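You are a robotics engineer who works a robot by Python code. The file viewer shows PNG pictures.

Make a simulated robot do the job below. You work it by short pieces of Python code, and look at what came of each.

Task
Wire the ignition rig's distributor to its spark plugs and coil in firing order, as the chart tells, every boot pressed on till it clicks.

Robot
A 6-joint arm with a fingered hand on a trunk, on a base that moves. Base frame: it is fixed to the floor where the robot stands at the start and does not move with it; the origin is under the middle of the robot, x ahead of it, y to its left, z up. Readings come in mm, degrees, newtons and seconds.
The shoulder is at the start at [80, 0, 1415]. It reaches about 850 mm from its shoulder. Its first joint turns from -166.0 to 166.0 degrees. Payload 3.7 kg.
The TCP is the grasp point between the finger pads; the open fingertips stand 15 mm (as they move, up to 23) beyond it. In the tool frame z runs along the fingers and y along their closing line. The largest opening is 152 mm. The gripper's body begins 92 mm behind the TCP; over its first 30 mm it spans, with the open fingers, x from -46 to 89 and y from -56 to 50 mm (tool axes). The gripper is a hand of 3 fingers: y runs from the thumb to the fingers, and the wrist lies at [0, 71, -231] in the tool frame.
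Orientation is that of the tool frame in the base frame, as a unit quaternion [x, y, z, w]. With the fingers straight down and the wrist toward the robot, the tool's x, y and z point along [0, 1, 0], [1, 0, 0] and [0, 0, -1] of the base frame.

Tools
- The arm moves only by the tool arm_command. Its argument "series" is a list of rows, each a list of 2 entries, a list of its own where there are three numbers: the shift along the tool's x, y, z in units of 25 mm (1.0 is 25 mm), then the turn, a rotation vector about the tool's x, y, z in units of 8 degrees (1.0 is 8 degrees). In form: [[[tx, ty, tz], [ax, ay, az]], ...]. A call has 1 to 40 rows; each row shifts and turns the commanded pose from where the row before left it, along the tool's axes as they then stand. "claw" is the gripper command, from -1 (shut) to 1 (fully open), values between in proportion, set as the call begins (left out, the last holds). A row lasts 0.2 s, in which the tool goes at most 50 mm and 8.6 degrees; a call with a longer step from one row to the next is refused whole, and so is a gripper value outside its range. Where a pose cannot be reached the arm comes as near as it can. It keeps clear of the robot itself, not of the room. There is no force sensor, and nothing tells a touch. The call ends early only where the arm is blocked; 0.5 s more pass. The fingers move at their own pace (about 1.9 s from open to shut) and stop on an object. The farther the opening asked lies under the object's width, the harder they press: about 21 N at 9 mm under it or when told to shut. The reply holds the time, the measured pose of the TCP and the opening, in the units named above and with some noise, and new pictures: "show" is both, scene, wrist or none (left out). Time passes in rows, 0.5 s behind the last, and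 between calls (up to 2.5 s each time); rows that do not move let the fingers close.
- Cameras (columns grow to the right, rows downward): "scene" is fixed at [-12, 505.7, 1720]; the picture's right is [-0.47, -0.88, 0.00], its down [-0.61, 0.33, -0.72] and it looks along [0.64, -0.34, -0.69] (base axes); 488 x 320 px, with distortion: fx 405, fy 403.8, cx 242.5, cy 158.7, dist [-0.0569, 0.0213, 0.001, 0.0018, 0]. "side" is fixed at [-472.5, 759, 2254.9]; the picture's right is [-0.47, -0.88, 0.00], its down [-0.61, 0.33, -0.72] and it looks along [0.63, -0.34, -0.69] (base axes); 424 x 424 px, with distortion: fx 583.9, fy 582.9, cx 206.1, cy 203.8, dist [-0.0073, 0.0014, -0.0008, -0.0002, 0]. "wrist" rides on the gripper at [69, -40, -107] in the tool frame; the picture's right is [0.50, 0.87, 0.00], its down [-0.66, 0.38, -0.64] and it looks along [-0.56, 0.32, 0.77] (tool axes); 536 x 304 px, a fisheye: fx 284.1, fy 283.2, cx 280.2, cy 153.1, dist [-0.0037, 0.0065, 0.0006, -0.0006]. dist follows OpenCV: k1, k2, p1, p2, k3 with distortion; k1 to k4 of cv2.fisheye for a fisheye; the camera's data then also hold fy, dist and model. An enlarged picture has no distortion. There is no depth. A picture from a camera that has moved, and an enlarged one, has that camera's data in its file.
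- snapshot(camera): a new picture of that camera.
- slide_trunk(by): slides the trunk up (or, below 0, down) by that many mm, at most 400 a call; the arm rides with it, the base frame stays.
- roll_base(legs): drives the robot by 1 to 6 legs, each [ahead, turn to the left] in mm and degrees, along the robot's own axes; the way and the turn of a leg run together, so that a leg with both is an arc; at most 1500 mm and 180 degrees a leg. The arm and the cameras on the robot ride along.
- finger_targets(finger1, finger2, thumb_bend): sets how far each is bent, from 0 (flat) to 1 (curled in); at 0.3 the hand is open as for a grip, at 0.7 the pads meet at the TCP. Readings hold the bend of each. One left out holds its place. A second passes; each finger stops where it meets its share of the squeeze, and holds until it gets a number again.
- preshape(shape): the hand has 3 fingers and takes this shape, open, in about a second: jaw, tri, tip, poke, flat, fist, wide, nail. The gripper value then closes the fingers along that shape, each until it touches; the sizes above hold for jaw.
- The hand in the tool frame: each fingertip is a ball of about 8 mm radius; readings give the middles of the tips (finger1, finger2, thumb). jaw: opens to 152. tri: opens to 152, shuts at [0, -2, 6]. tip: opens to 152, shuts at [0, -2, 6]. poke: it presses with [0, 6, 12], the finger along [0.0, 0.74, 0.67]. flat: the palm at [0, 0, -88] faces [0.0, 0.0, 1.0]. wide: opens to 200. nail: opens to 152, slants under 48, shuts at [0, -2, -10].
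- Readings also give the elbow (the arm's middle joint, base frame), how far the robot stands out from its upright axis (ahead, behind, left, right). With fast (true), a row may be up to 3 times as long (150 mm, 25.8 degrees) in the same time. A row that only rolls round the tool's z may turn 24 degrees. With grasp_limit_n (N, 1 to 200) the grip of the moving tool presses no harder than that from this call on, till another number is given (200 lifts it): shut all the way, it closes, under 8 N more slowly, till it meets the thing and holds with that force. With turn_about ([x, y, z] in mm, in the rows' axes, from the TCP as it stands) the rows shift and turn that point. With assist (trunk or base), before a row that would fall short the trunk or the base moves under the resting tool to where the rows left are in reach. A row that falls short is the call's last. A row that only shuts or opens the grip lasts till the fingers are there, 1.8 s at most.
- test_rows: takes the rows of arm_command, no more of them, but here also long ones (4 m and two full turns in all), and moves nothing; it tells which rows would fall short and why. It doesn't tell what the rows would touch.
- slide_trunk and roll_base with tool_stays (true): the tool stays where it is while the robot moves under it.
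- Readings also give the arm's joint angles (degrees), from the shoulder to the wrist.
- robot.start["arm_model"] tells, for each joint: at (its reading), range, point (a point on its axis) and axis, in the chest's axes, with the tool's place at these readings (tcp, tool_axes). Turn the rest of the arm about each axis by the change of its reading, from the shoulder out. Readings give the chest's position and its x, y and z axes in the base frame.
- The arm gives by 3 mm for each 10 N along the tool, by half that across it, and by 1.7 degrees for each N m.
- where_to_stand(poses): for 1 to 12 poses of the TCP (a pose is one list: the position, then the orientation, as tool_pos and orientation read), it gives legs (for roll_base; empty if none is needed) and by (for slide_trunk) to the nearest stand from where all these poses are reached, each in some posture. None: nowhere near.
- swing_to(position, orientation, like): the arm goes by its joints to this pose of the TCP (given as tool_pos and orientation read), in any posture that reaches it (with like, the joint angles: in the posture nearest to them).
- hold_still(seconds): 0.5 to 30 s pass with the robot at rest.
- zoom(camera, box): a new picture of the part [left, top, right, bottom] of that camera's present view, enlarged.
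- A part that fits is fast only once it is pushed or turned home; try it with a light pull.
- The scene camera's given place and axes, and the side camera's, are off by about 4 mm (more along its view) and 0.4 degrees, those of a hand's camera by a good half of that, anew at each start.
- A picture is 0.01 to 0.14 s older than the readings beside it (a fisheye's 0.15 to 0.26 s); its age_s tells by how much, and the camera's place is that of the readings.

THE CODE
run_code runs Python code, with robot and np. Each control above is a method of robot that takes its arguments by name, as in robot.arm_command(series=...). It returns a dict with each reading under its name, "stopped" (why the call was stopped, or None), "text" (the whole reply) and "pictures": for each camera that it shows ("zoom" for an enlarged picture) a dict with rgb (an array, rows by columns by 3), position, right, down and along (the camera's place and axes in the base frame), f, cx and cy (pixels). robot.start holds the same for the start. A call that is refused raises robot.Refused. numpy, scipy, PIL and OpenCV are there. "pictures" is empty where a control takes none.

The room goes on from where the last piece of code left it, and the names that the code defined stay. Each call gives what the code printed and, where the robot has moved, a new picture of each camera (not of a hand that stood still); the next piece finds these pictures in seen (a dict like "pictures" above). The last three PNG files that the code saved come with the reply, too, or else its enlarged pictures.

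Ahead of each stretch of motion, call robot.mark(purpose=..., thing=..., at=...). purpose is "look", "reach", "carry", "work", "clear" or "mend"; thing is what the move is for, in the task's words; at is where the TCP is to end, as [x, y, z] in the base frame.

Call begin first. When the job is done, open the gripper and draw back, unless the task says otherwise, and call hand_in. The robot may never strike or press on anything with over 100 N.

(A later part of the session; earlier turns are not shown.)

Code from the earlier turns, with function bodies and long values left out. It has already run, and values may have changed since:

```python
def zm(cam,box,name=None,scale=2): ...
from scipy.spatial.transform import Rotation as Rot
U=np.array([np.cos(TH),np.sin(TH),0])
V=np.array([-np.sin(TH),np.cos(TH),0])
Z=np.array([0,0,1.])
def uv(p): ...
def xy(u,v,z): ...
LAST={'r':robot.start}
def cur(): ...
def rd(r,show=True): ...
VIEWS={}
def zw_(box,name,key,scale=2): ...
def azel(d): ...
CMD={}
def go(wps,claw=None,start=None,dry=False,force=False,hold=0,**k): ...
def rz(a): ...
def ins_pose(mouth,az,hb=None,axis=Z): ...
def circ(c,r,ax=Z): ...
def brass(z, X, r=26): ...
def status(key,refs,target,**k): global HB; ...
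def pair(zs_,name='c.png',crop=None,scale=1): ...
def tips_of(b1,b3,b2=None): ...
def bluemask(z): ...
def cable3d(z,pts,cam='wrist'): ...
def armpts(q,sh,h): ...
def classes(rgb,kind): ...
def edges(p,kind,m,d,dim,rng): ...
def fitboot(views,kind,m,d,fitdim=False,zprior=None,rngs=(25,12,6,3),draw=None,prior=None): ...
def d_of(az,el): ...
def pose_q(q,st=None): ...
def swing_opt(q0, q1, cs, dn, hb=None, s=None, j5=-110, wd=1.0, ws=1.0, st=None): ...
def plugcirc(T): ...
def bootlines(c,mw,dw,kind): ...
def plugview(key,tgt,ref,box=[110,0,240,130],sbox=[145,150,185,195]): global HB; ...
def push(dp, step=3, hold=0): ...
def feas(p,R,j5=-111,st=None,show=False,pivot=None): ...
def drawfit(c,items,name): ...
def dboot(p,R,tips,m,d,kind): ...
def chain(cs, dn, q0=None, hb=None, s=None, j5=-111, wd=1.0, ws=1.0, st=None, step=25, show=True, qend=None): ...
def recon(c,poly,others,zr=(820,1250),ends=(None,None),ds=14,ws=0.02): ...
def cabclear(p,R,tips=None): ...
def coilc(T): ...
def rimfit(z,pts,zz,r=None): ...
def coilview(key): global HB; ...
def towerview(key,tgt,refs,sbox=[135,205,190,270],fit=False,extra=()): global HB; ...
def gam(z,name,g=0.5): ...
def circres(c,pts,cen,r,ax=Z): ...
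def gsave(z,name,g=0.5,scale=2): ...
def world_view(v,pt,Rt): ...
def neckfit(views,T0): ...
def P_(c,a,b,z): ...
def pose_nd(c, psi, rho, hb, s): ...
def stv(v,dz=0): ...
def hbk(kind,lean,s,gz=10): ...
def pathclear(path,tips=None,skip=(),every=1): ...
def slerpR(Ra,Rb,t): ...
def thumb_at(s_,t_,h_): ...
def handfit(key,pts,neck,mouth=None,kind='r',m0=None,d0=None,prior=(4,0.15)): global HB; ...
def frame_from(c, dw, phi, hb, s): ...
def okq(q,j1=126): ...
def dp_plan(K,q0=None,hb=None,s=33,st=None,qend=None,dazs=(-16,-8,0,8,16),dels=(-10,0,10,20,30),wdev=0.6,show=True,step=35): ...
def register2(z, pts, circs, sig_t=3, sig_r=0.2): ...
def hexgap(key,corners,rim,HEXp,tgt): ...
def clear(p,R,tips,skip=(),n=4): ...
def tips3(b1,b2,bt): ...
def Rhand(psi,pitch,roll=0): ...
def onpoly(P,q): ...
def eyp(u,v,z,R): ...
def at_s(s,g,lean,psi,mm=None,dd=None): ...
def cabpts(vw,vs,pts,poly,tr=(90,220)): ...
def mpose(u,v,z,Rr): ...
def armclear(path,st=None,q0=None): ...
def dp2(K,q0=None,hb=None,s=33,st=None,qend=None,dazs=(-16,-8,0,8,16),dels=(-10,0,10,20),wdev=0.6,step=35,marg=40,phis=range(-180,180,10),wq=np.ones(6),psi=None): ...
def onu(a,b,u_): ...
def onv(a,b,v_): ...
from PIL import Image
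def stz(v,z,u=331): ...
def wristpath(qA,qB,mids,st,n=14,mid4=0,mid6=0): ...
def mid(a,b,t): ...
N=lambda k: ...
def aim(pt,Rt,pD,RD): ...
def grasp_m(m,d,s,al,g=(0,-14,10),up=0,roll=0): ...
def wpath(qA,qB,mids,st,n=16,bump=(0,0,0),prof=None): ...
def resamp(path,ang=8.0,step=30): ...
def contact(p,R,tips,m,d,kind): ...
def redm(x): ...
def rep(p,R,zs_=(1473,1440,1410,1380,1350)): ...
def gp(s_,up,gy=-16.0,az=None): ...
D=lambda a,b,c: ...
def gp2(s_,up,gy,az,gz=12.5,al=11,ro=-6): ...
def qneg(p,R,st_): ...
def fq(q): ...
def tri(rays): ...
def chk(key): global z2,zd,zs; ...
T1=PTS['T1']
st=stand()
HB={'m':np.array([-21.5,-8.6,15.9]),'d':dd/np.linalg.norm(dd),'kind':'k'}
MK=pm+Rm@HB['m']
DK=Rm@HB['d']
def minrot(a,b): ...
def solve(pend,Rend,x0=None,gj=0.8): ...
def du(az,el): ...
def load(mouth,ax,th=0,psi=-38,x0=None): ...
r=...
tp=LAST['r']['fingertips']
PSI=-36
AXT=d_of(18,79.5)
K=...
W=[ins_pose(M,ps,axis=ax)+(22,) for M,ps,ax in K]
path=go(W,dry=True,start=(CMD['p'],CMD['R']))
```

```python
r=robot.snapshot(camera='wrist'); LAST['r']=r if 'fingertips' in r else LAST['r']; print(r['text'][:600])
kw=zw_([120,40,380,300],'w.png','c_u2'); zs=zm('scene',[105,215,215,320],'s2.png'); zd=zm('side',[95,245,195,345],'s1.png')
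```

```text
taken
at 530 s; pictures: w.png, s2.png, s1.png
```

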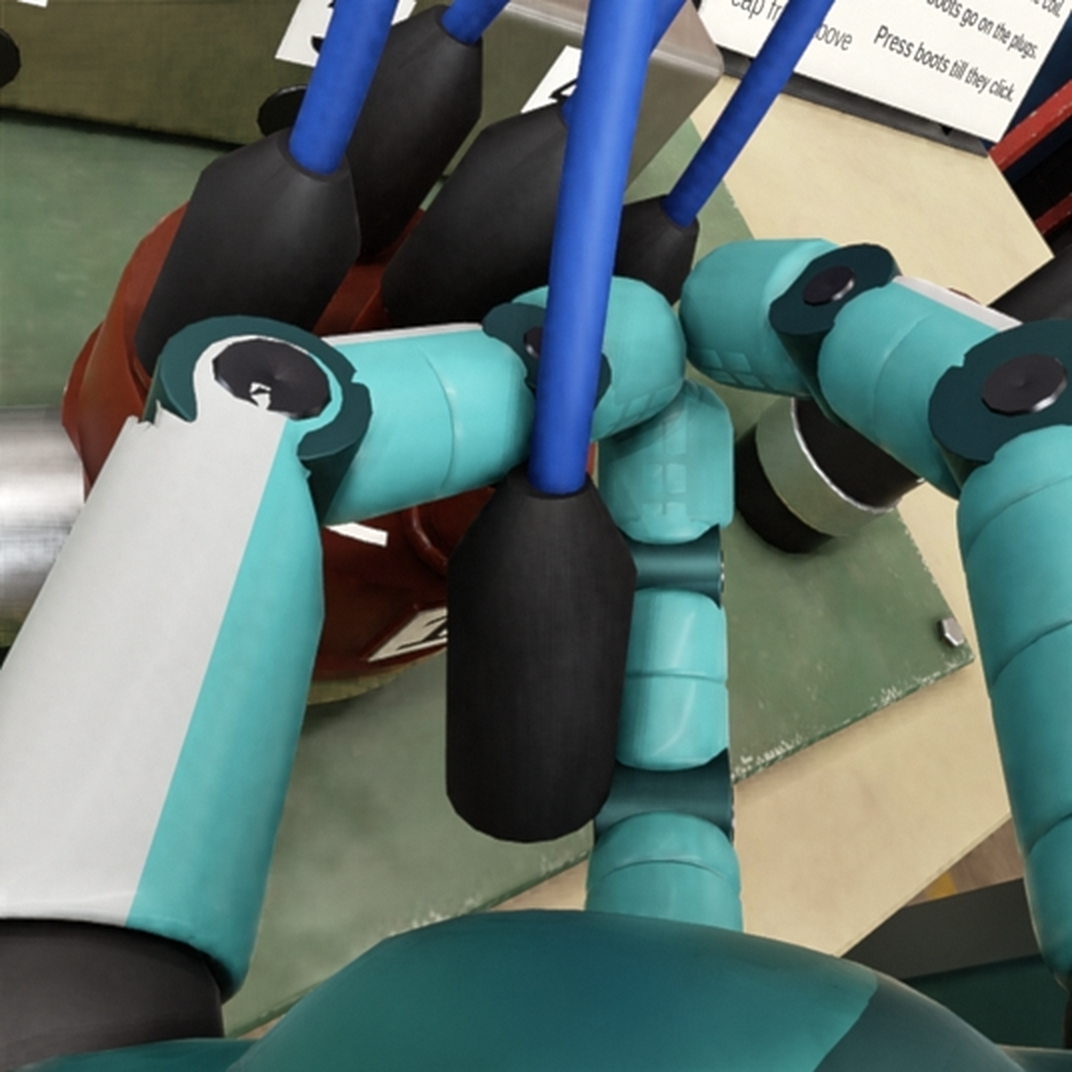

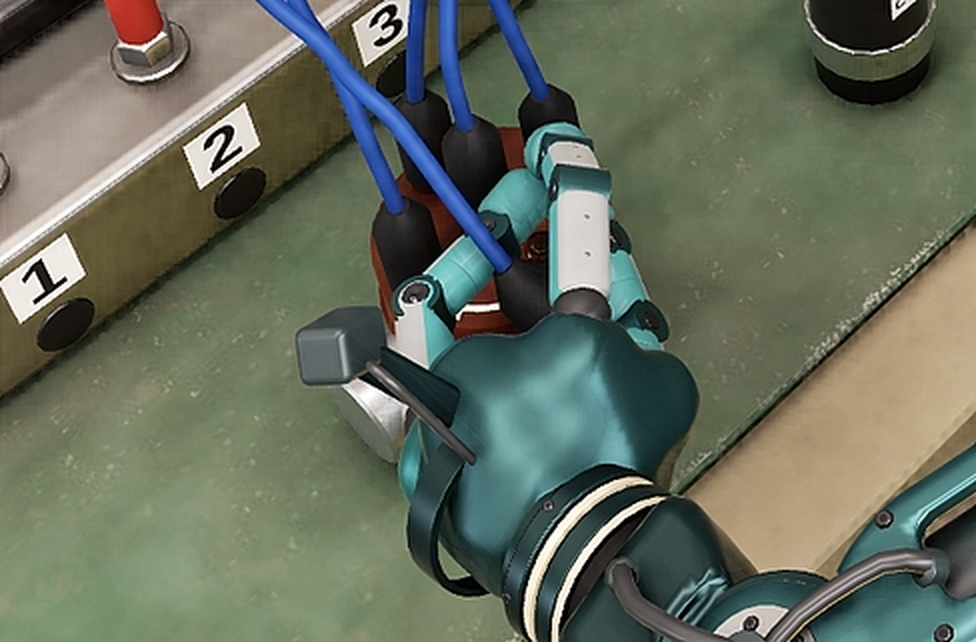

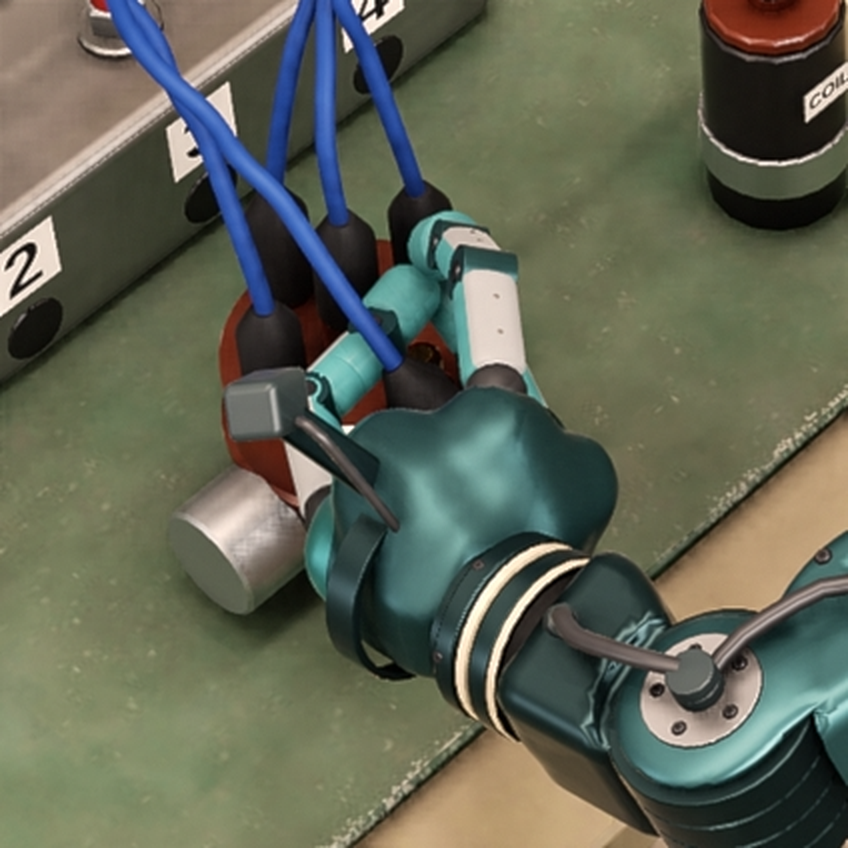

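```python
v1=VIEWS['c_u1']; v2=VIEWS['c_u2']
pt,Rt=register2(v2,[(v2,N('T3'),318,157),(v2,N('T4'),463,28),(v2,N('T2'),680,213),(v1,N('T2'),608,332)],[(v1,T1-Z*21.5,10.9,[(97,880),(110,935),(150,980),(215,1001),(270,985),(300,950),(120,830),(165,800)]),(v1,T1-Z*19,7.25,[(150,875),(175,922),(215,948),(258,945)])])
OFFP=pt-CMD['p']; OFFR=Rt@CMD['R'].T; print('true-cmd',uv(OFFP).round(2),np.degrees(Rot.from_matrix(OFFR).as_rotvec()).round(2))
HBg=dict(HB)
handfit('c_u2',[(450,562),(446,680),(446,792),(470,824),(525,842),(570,833),(602,805),(612,765),(636,570),(515,470),(595,482)],(556,478),kind='k',m0=np.array([-10,-5,-55.]),d0=np.array([0.6,-0.4,0.7]),prior=(30,0.6))
print('mouth',uv(pt+Rt@HB['m']).round(),np.round(azel(Rt@HB['d'])),'neck',uv(pt+Rt@(HB['m']+46.5*HB['d'])).round())
```

```text
reg shift uv [0.39, 2.63, 2.42] rot [-0.34, 0.06, 0.33] res [-0.1, -0.2, -0.1, -0.1, 0.8, -0.6, -0.3, -0.4, 0.0, 0.2, -0.2, 0.6, 0.1, 0.4, 0.4, 0.2, -0.0, 0.1, -0.3, -0.1, -0.1, -0.3, -0.1, -0.1]
true-cmd [0.97 2.37 1.18] [-0.66  0.39  0.13]
m [-42.7   2.7 -38. ] d [0.902, -0.365, 0.231] lean -13.3 yaw -22.0 e 0.43 [[58.0, 39.8, 28.8], [34.3, 41.0, 36.7], [56.6, 34.1, 34.1]]
mouth [582. 239. 934.] [16. 52.] neck [609. 246. 971.]
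at 530 s; pictures: a.png
```

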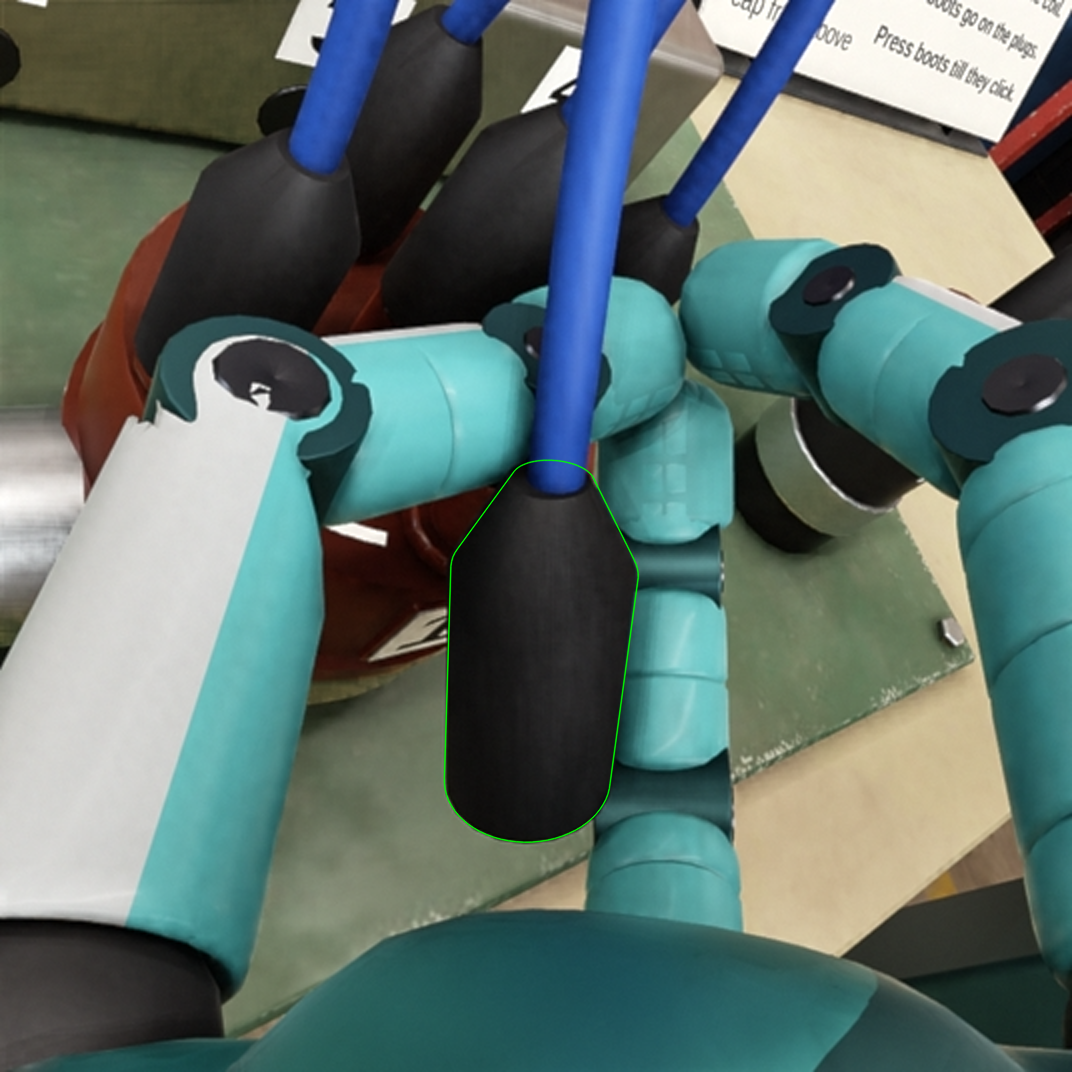

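```python
tpc=tips3(0.675,0.66,0.72)
p0,R0c=CMD['p'],CMD['R']
Rb=ins_pose(MK,-46,hbk('k',4,24),axis=DK)[1]
Wm=[(xy(606,238,968),slerpR(R0c,Rb,0.15),18),(xy(604,285,945),slerpR(R0c,Rb,0.5),25),(xy(618,325,900),slerpR(R0c,Rb,0.85),25),(xy(630,334,864),Rb,18)]
path=go(Wm,dry=True,start=(p0,R0c))
if path:
    print(pathclear(path,tips=tpc)); print([uv(p+R@HB['m']).round().tolist() for p,R in path])
    robot.mark(purpose='mend',thing='stand the slipped black boot of lead 1 on the board to grip it anew',at=Wm[-1][0].round().tolist())
    if pathclear(path[1:],tips=tpc)[0][1][0]>3 and go(Wm,start=(p0,R0c)):
        kw=zw_([120,40,380,300],'w.png','c_v1'); zs=zm('scene',[0,120,230,320],'s2.png')
```

```text
rows 9 nan 0 min [  16.  -14.   52.  -84.  -73. -168.] max [  23.   14.   87.  -64.  -63. -151.] end [  23.   14.   52.  -65.  -63. -151.] maxstep 6.0
[('T1', (11.2, 0)), ('TC', (12.7, 0)), ('board', (14.8, 9)), ('T3', (17.2, 0)), ('vac', (18.9, 9)), ('table', (20.8, 9)), ('cab_d', (22, 0))]
[[581.0, 237.0, 932.0], [572.0, 252.0, 934.0], [565.0, 271.0, 932.0], [563.0, 293.0, 926.0], [563.0, 314.0, 918.0], [567.0, 333.0, 906.0], [572.0, 348.0, 892.0], [577.0, 360.0, 879.0], [583.0, 366.0, 865.0], [588.0, 371.0, 851.0]]
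rows 9 nan 0 min [  16.  -14.   52.  -84.  -73. -168.] max [  23.   14.   87.  -64.  -63. -151.] end [  23.   14.   52.  -65.  -63. -151.] maxstep 6.0
t 532.1 stop None pos [478.8, 525.7, 863.2] uv [627.4  334.63 863.2 ] q [22.6, 14.3, 0.0, 52.6, -64.2, -63.7, -150.9] bend [0.68, 0.67, 0.72] tips [[11.3, 5.9, 5.4], [-12.5, 6.8, 5.7], [0.1, -3.0, 1.5]] w 0.2 chest [307.1, 145.4, 1462.4] base [308.1, 150.5, 110.7]
   err uv [-2.6, 0.63, -0.8] rot(tool) [-0.14, -0.11, -0.14]
at 532 s; pictures: scene, wrist, side, w.png, s2.png
```

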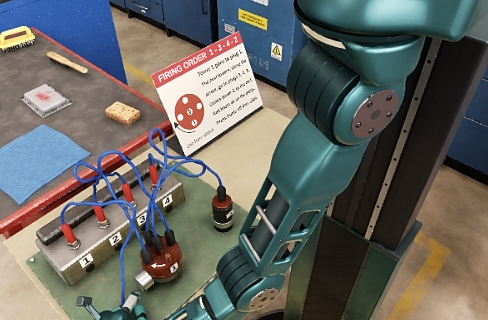

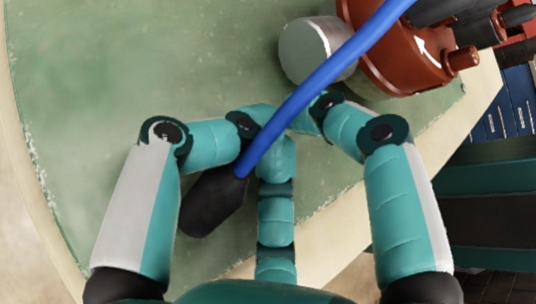

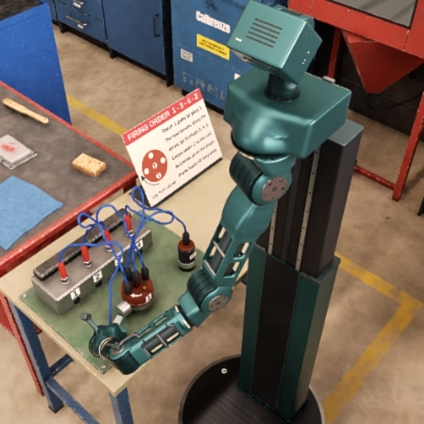

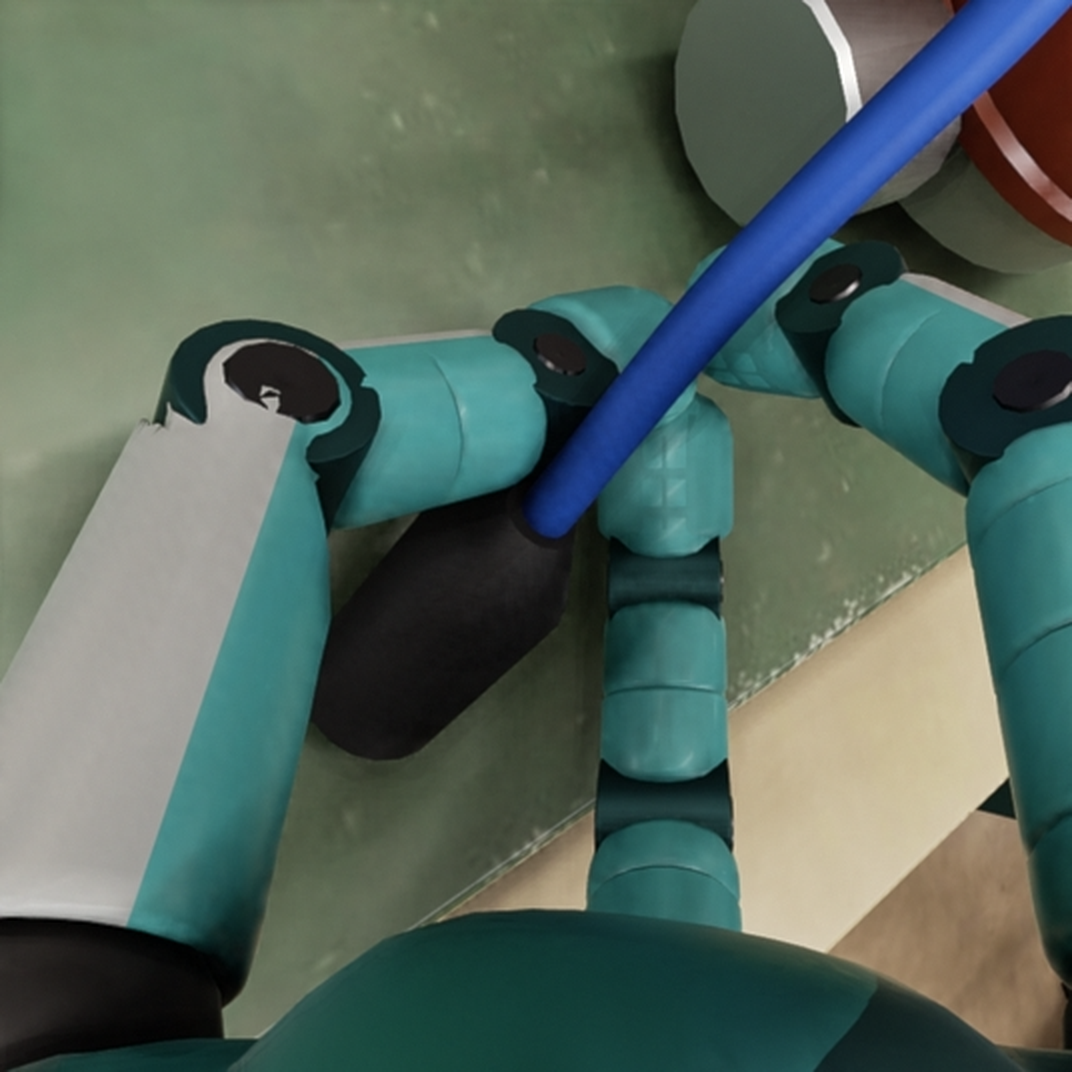

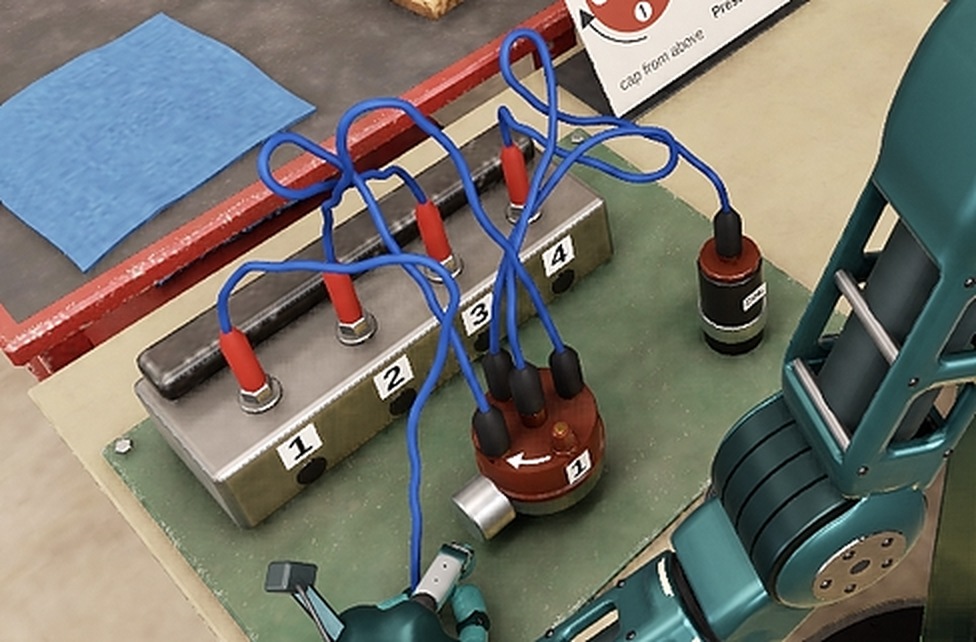

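```python
r=robot.finger_targets(thumb_bend=0.51); LAST['r']=r; rd(r)
kw=zw_([140,90,320,270],'w.png','c_v2')
```

```text
t 533.6 stop None pos [478.8, 525.3, 863.5] uv [627.27 334.25 863.5 ] q [22.6, 14.1, 0.0, 52.9, -64.1, -63.7, -151.1] bend [0.68, 0.67, 0.51] tips [[10.5, 5.8, 5.7], [-12.5, 6.8, 5.7], [-0.8, -43.7, 6.3]] w 36.4 chest [306.8, 145.1, 1462.4] base [308.1, 150.5, 110.7]
at 534 s; pictures: scene, wrist, side, w.png
```

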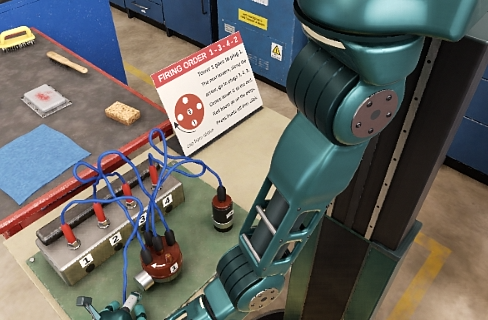

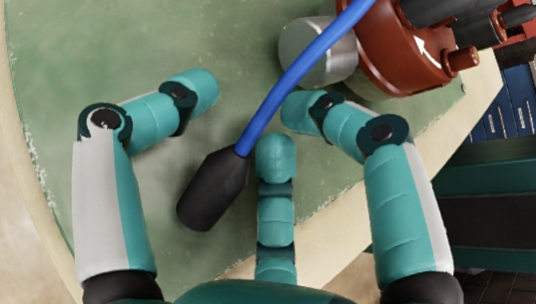

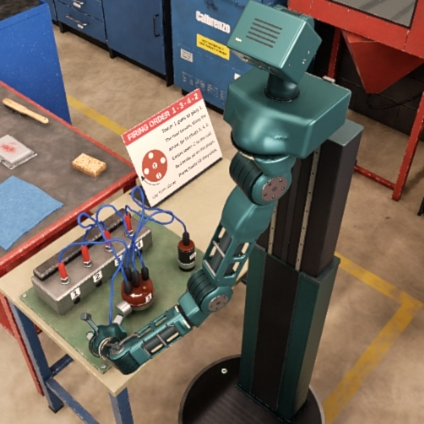

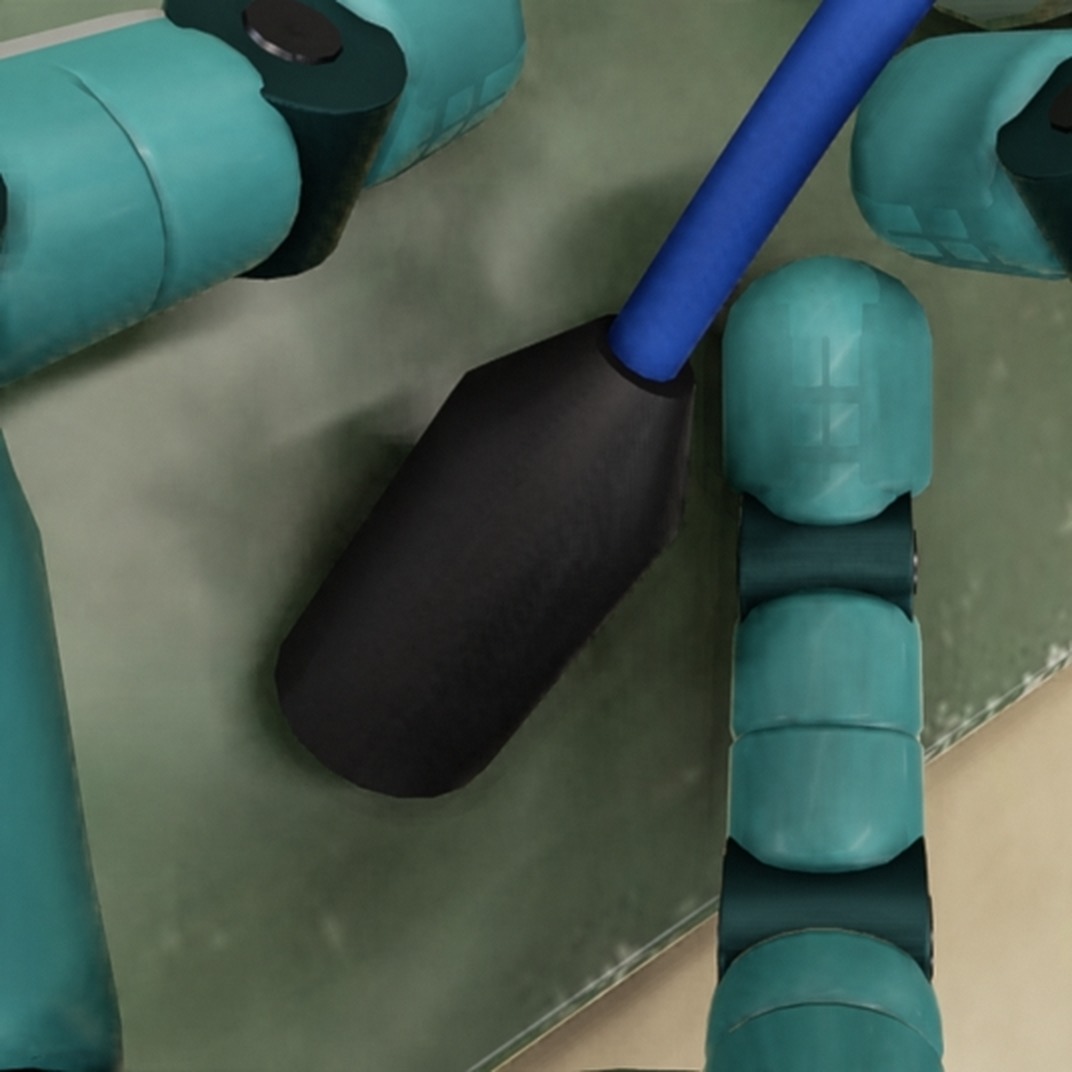

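```python
pm,Rm=cur()
handfit('c_v2',[(468,372),(378,505),(290,635),(275,678),(283,718),(315,760),(360,788),(410,798),(455,790),(485,768),(580,650),(678,535),(694,385),(608,315)],(648,356),kind='k',m0=np.array([-45,-12,-12.]),d0=np.array([1,0,0.]),prior=(20,0.5))
MK=pm+Rm@HB['m']; DK=Rm@HB['d']; print('mouth',uv(MK).round(1),np.round(azel(DK)))
tpo=LAST['r']['fingertips']
hb=hbk('k',2,24,gz=11.5); hb['m']=hb['m']+np.array([0,1.0,0])
for psi in (-40,-44,-48):
    p,R=ins_pose(MK,psi,hb,axis=DK); q=qneg(p,R,st)
    print(psi,uv(p).round(),np.round(azel(R[:,2])),clear(p,R,tpo,n=3),None if q is None else q.round())
```

```text
m [-51.5 -18.6 -22.4] d [0.986, 0.105, 0.13] lean -7.5 yaw 6.1 e 0.63 [[67.3, 26.3, 19.7], [44.7, 30.8, 22.7], [51.1, 37.6, 21.8]]
mouth [604.  378.4 831.8] [-45.  48.]
-40 [599. 361. 856.] [-35. -44.] {'board': 7.8, 'table': 13.8, 'chart': 44.0} [  17.    5.   67.  -67.  -58. -140.]
-44 [599. 362. 857.] [-43. -44.] {'board': 9.7, 'table': 15.7, 'chart': 44.0} [  18.    8.   64.  -63.  -62. -142.]
-48 [599. 364. 858.] [-50. -44.] {'board': 11.2, 'table': 17.2, 'chart': 44.0} [  19.   13.   59.  -60.  -65. -144.]
at 534 s; pictures: a.png
```

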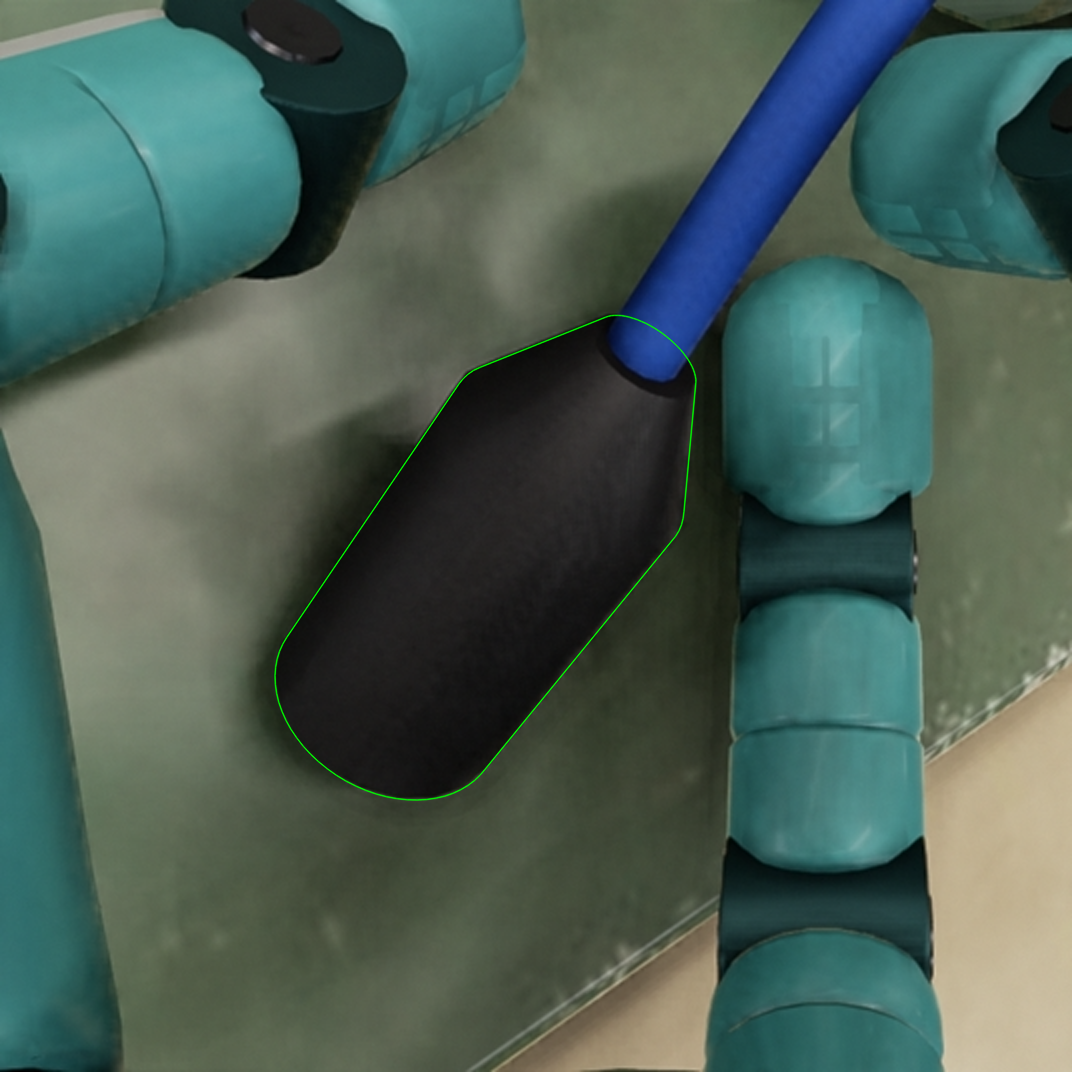

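```python
hb=hbk('k',3,24,gz=12); hb['m']=hb['m']+np.array([0,0.5,0])
pG,RG=ins_pose(MK,-50,hb,axis=DK); pc,Rc=aim(pm,Rm,pG,RG)
W=[(pc+Rc@np.array([8,2,16.]),slerpR(CMD['R'],Rc,0.75),12),(pc,Rc,8)]
path=go(W,dry=True,start=(CMD['p'],CMD['R']))
if path:
    dlt=pm-CMD['p']; cc=[contact(p+dlt,R,tpo,MK,DK,'k')[0] for p,R in path]; print(cc,pathclear(path)[:2])
    robot.mark(purpose='mend',thing='grip the black boot of lead 1 anew',at=pc.round().tolist())
    if min(cc)>0.5 and go(W,start=(CMD['p'],CMD['R'])):
        kw=zw_([190,40,350,200],'w.png','c_v3')
```

```text
rows 5 nan 0 min [  20.   14.   52.  -65.  -66. -151.] max [  23.   14.   58.  -58.  -63. -145.] end [  20.   14.   58.  -58.  -66. -145.] maxstep 2.0
[np.float64(9.2), np.float64(6.9), np.float64(5.3), np.float64(4.0), np.float64(2.1), np.float64(1.9)] [('board', (9.2, 3)), ('table', (15.2, 3))]
rows 5 nan 0 min [  20.   14.   52.  -65.  -66. -151.] max [  23.   14.   58.  -58.  -63. -145.] end [  20.   14.   58.  -58.  -66. -145.] maxstep 2.0
t 534.9 stop None pos [444.0, 545.8, 858.2] uv [601.36 365.23 858.2 ] q [20.3, 14.6, 0.0, 57.5, -57.7, -66.3, -145.5] bend [0.68, 0.67, 0.51] tips [[10.5, 5.8, 5.7], [-12.5, 6.8, 5.7], [0.8, -45.5, 5.3]] w 36.9 chest [306.7, 145.3, 1462.4] base [308.1, 150.5, 110.7]
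   err uv [-0.3, 1.32, -1.46] rot(tool) [-0.31, 0.26, -0.27]
at 535 s; pictures: scene, wrist, side, w.png
```

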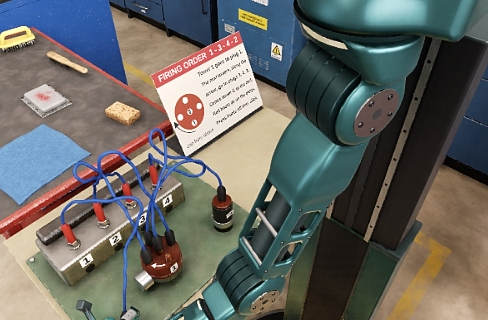

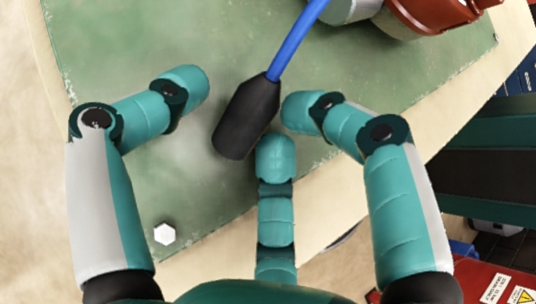

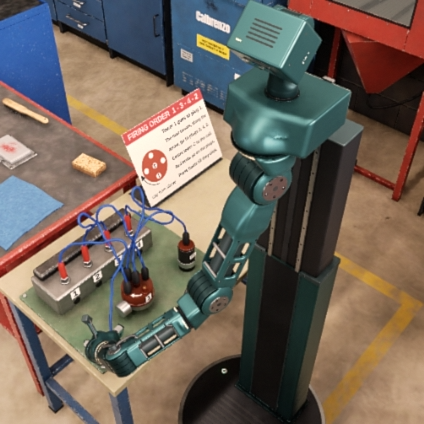

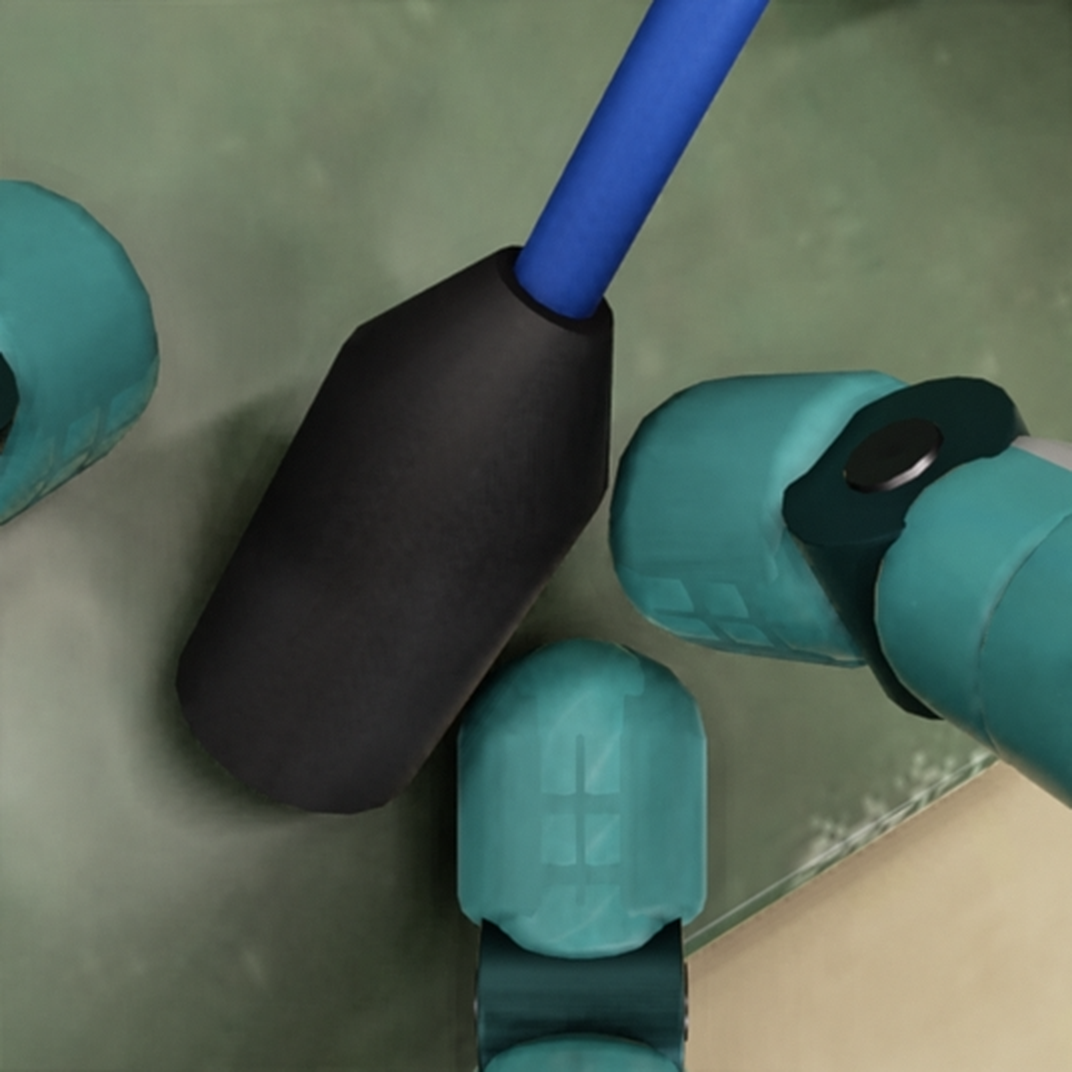

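```python
for key,pts,nk_ in (('c_k5',[(297,298),(215,460),(140,610),(134,650),(148,695),(185,735),(240,763),(290,771),(335,765),(360,745),(460,605),(562,468),(568,285),(465,212)],(510,258)),
                ('c_m4',[(375,310),(280,478),(192,648),(184,680),(198,715),(240,760),(290,790),(345,800),(395,790),(500,665),(612,500),(640,302),(535,222)],(585,268)),
                ('c_v3',[(358,328),(342,345),(262,505),(184,660),(177,690),(188,732),(225,775),(280,803),(335,814),(385,806),(405,790),(500,655),(605,495),(613,315),(505,247)],(557,289))):
    handfit(key,pts,nk_,kind='k',m0=np.array([-24,-14,11.]),d0=np.array([1,0,-0.06]),prior=(6,0.3)); print('   ',key,(HB['m']+HB['d']*24).round(1))
for k,nm in (('a_h1','b.png'),('a_h2b','s1.png')):
    im=Image.fromarray(np.asarray(VIEWS[k]['rgb']).astype(np.uint8)); im.resize((im.width*2,im.height*2),Image.LANCZOS).save(nm)
```

```text
m [-23.8 -18.8  12. ] d [0.991, 0.009, -0.134] lean 7.7 yaw 0.5 e 0.86 [[35.1, 24.3, -1.6], [12.3, 25.9, -4.7], [25.1, 27.2, -3.3]]
    c_k5 [ -0.  -18.6   8.8]
m [-22.8 -14.    9. ] d [0.999, 0.016, -0.035] lean 2.0 yaw 0.9 e 1.13 [[33.7, 19.4, -2.2], [10.7, 20.8, -3.0], [23.2, 32.0, -2.9]]
    c_m4 [  1.2 -13.6   8.2]
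m [-25.3 -13.9   9.8] d [0.999, -0.005, -0.047] lean 2.7 yaw -0.3 e 0.84 [[35.8, 20.0, -2.4], [12.9, 21.0, -3.5], [26.4, 31.7, -3.3]]
    c_v3 [ -1.3 -14.    8.7]
at 535 s; pictures: a.png, b.png, s1.png
```

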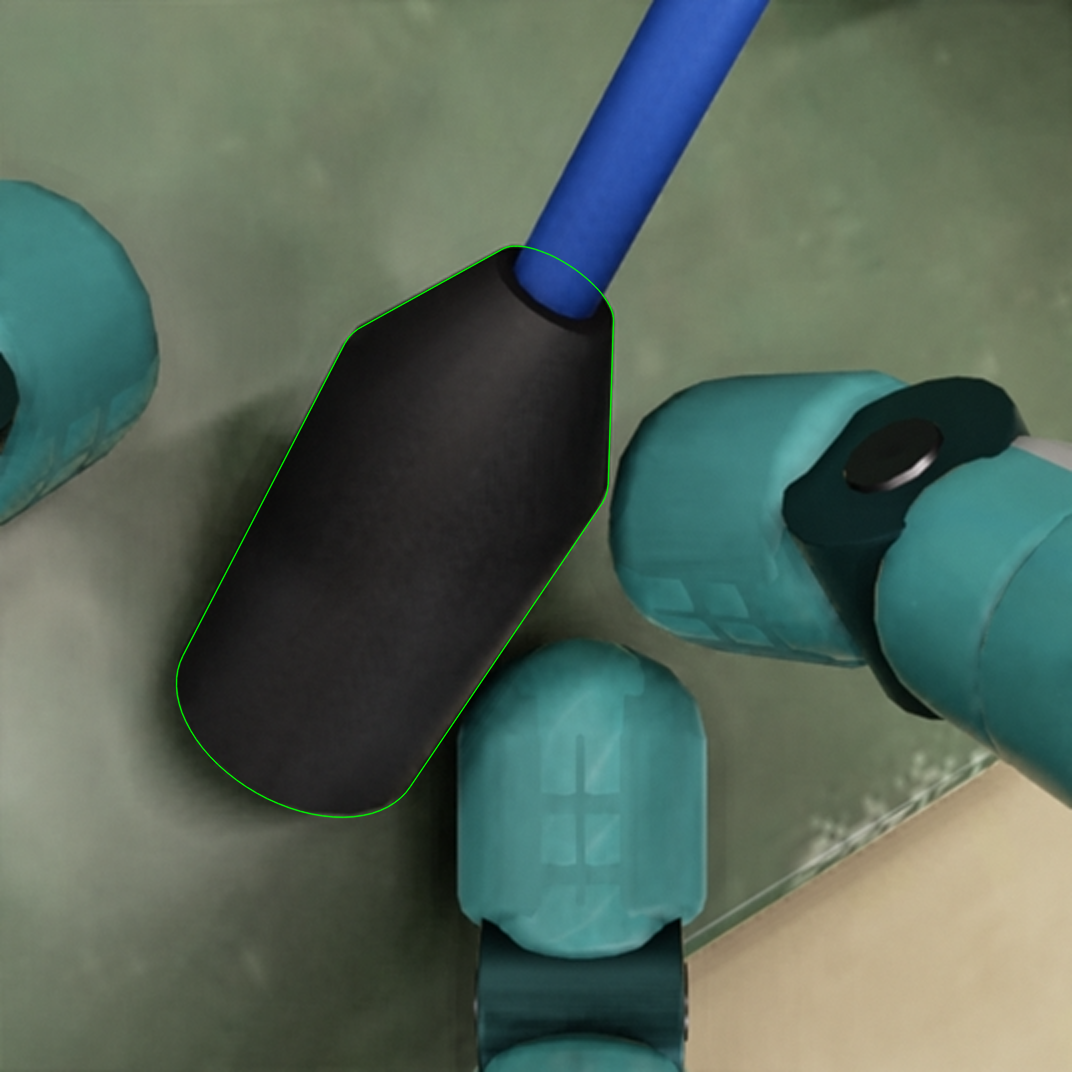

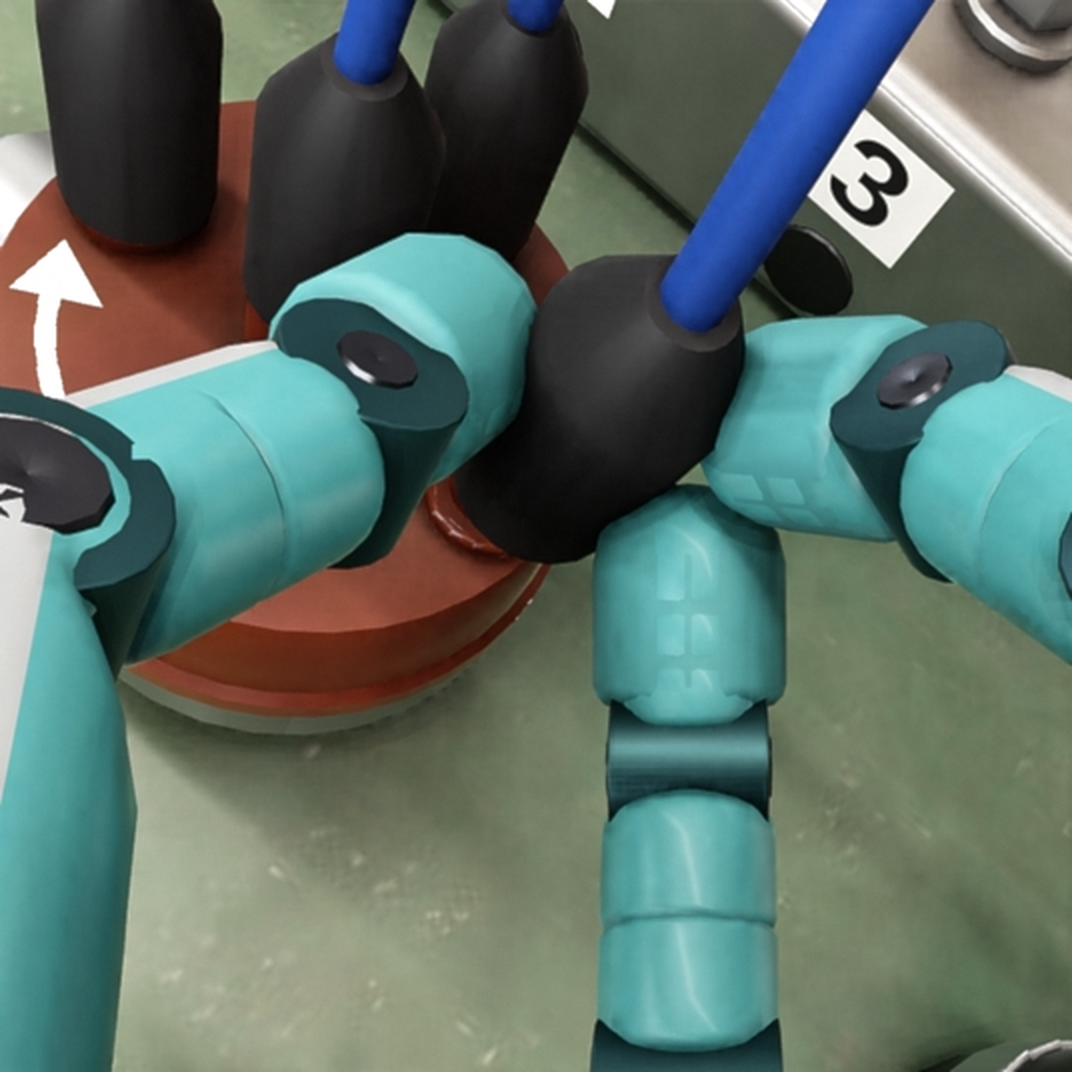

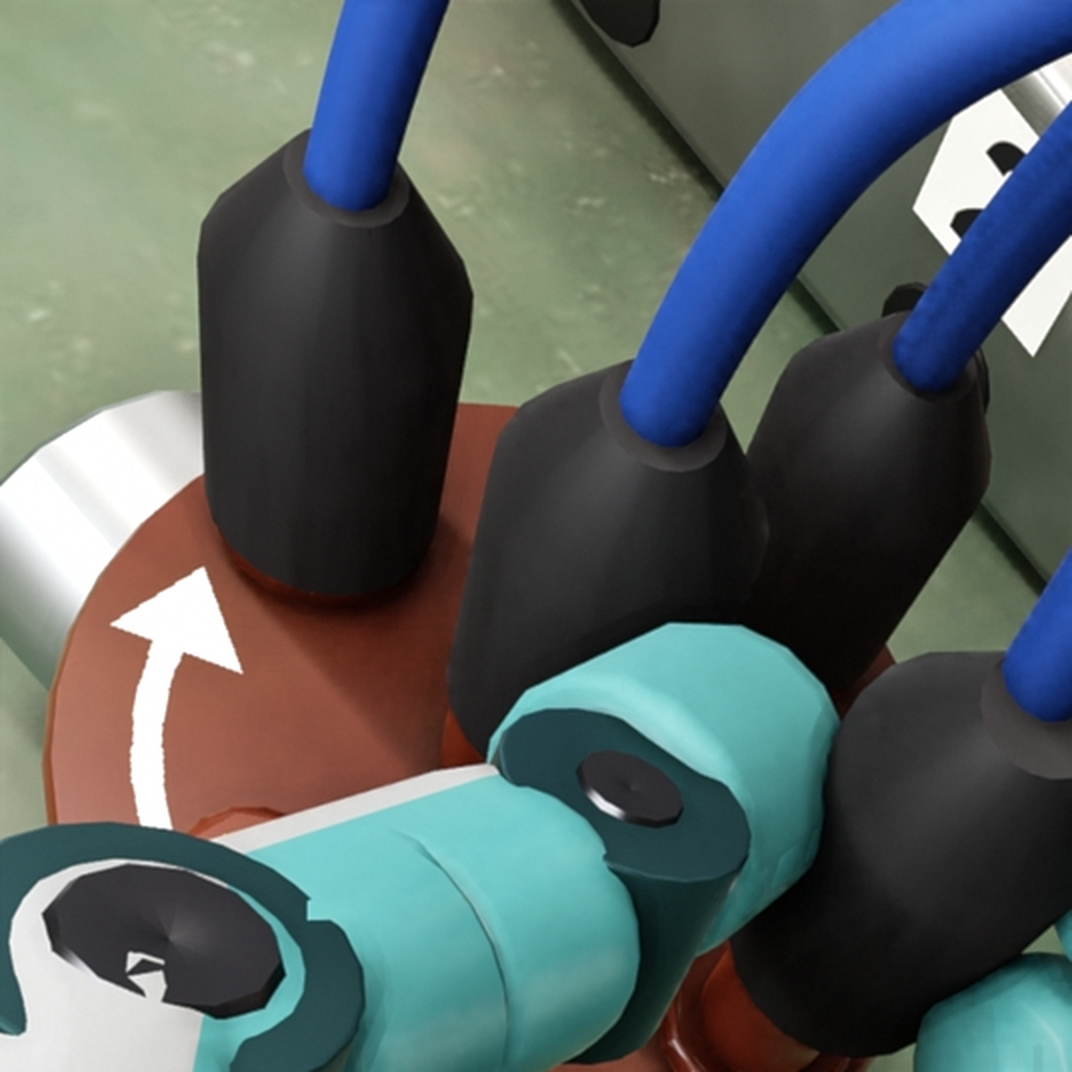

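```python
if push(CMD['R']@np.array([-2.3,-0.8,-3.4]),step=5):
    kw=zw_([190,40,350,200],'b.png','c_v4')
    r=robot.finger_targets(finger1=0.69,thumb_bend=0.74); LAST['r']=r; rd(r)
    kw=zw_([190,40,350,200],'w.png','c_v5')
```

```text
rows 1 nan 0 min [  20.   14.   57.  -58.  -66. -145.] max [  20.   15.   58.  -58.  -66. -145.] end [  20.   15.   57.  -58.  -66. -145.] maxstep 1.0
t 535.5 stop None pos [441.7, 548.1, 860.0] uv [599.97 368.17 860.  ] q [19.9, 15.2, 0.0, 56.5, -57.8, -66.5, -144.9] bend [0.68, 0.67, 0.51] tips [[10.5, 5.8, 5.7], [-12.5, 6.8, 5.7], [0.8, -45.5, 5.3]] w 36.9 chest [306.7, 145.3, 1462.4] base [308.1, 150.5, 110.7]
   err uv [0.24, 0.62, -0.38] rot(tool) [-0.21, 0.23, -0.23]
t 536.7 stop None pos [440.9, 547.6, 861.5] uv [599.05 367.97 861.5 ] q [19.8, 15.1, 0.0, 56.9, -57.7, -66.6, -145.2] bend [0.68, 0.66, 0.65] tips [[11.5, 6.1, 7.2], [-12.7, 7.7, 7.6], [-0.4, -23.9, 10.0]] w 17.8 chest [306.7, 145.1, 1462.4] base [308.1, 150.5, 110.7]
at 537 s; pictures: scene, wrist, side, b.png, w.png
```

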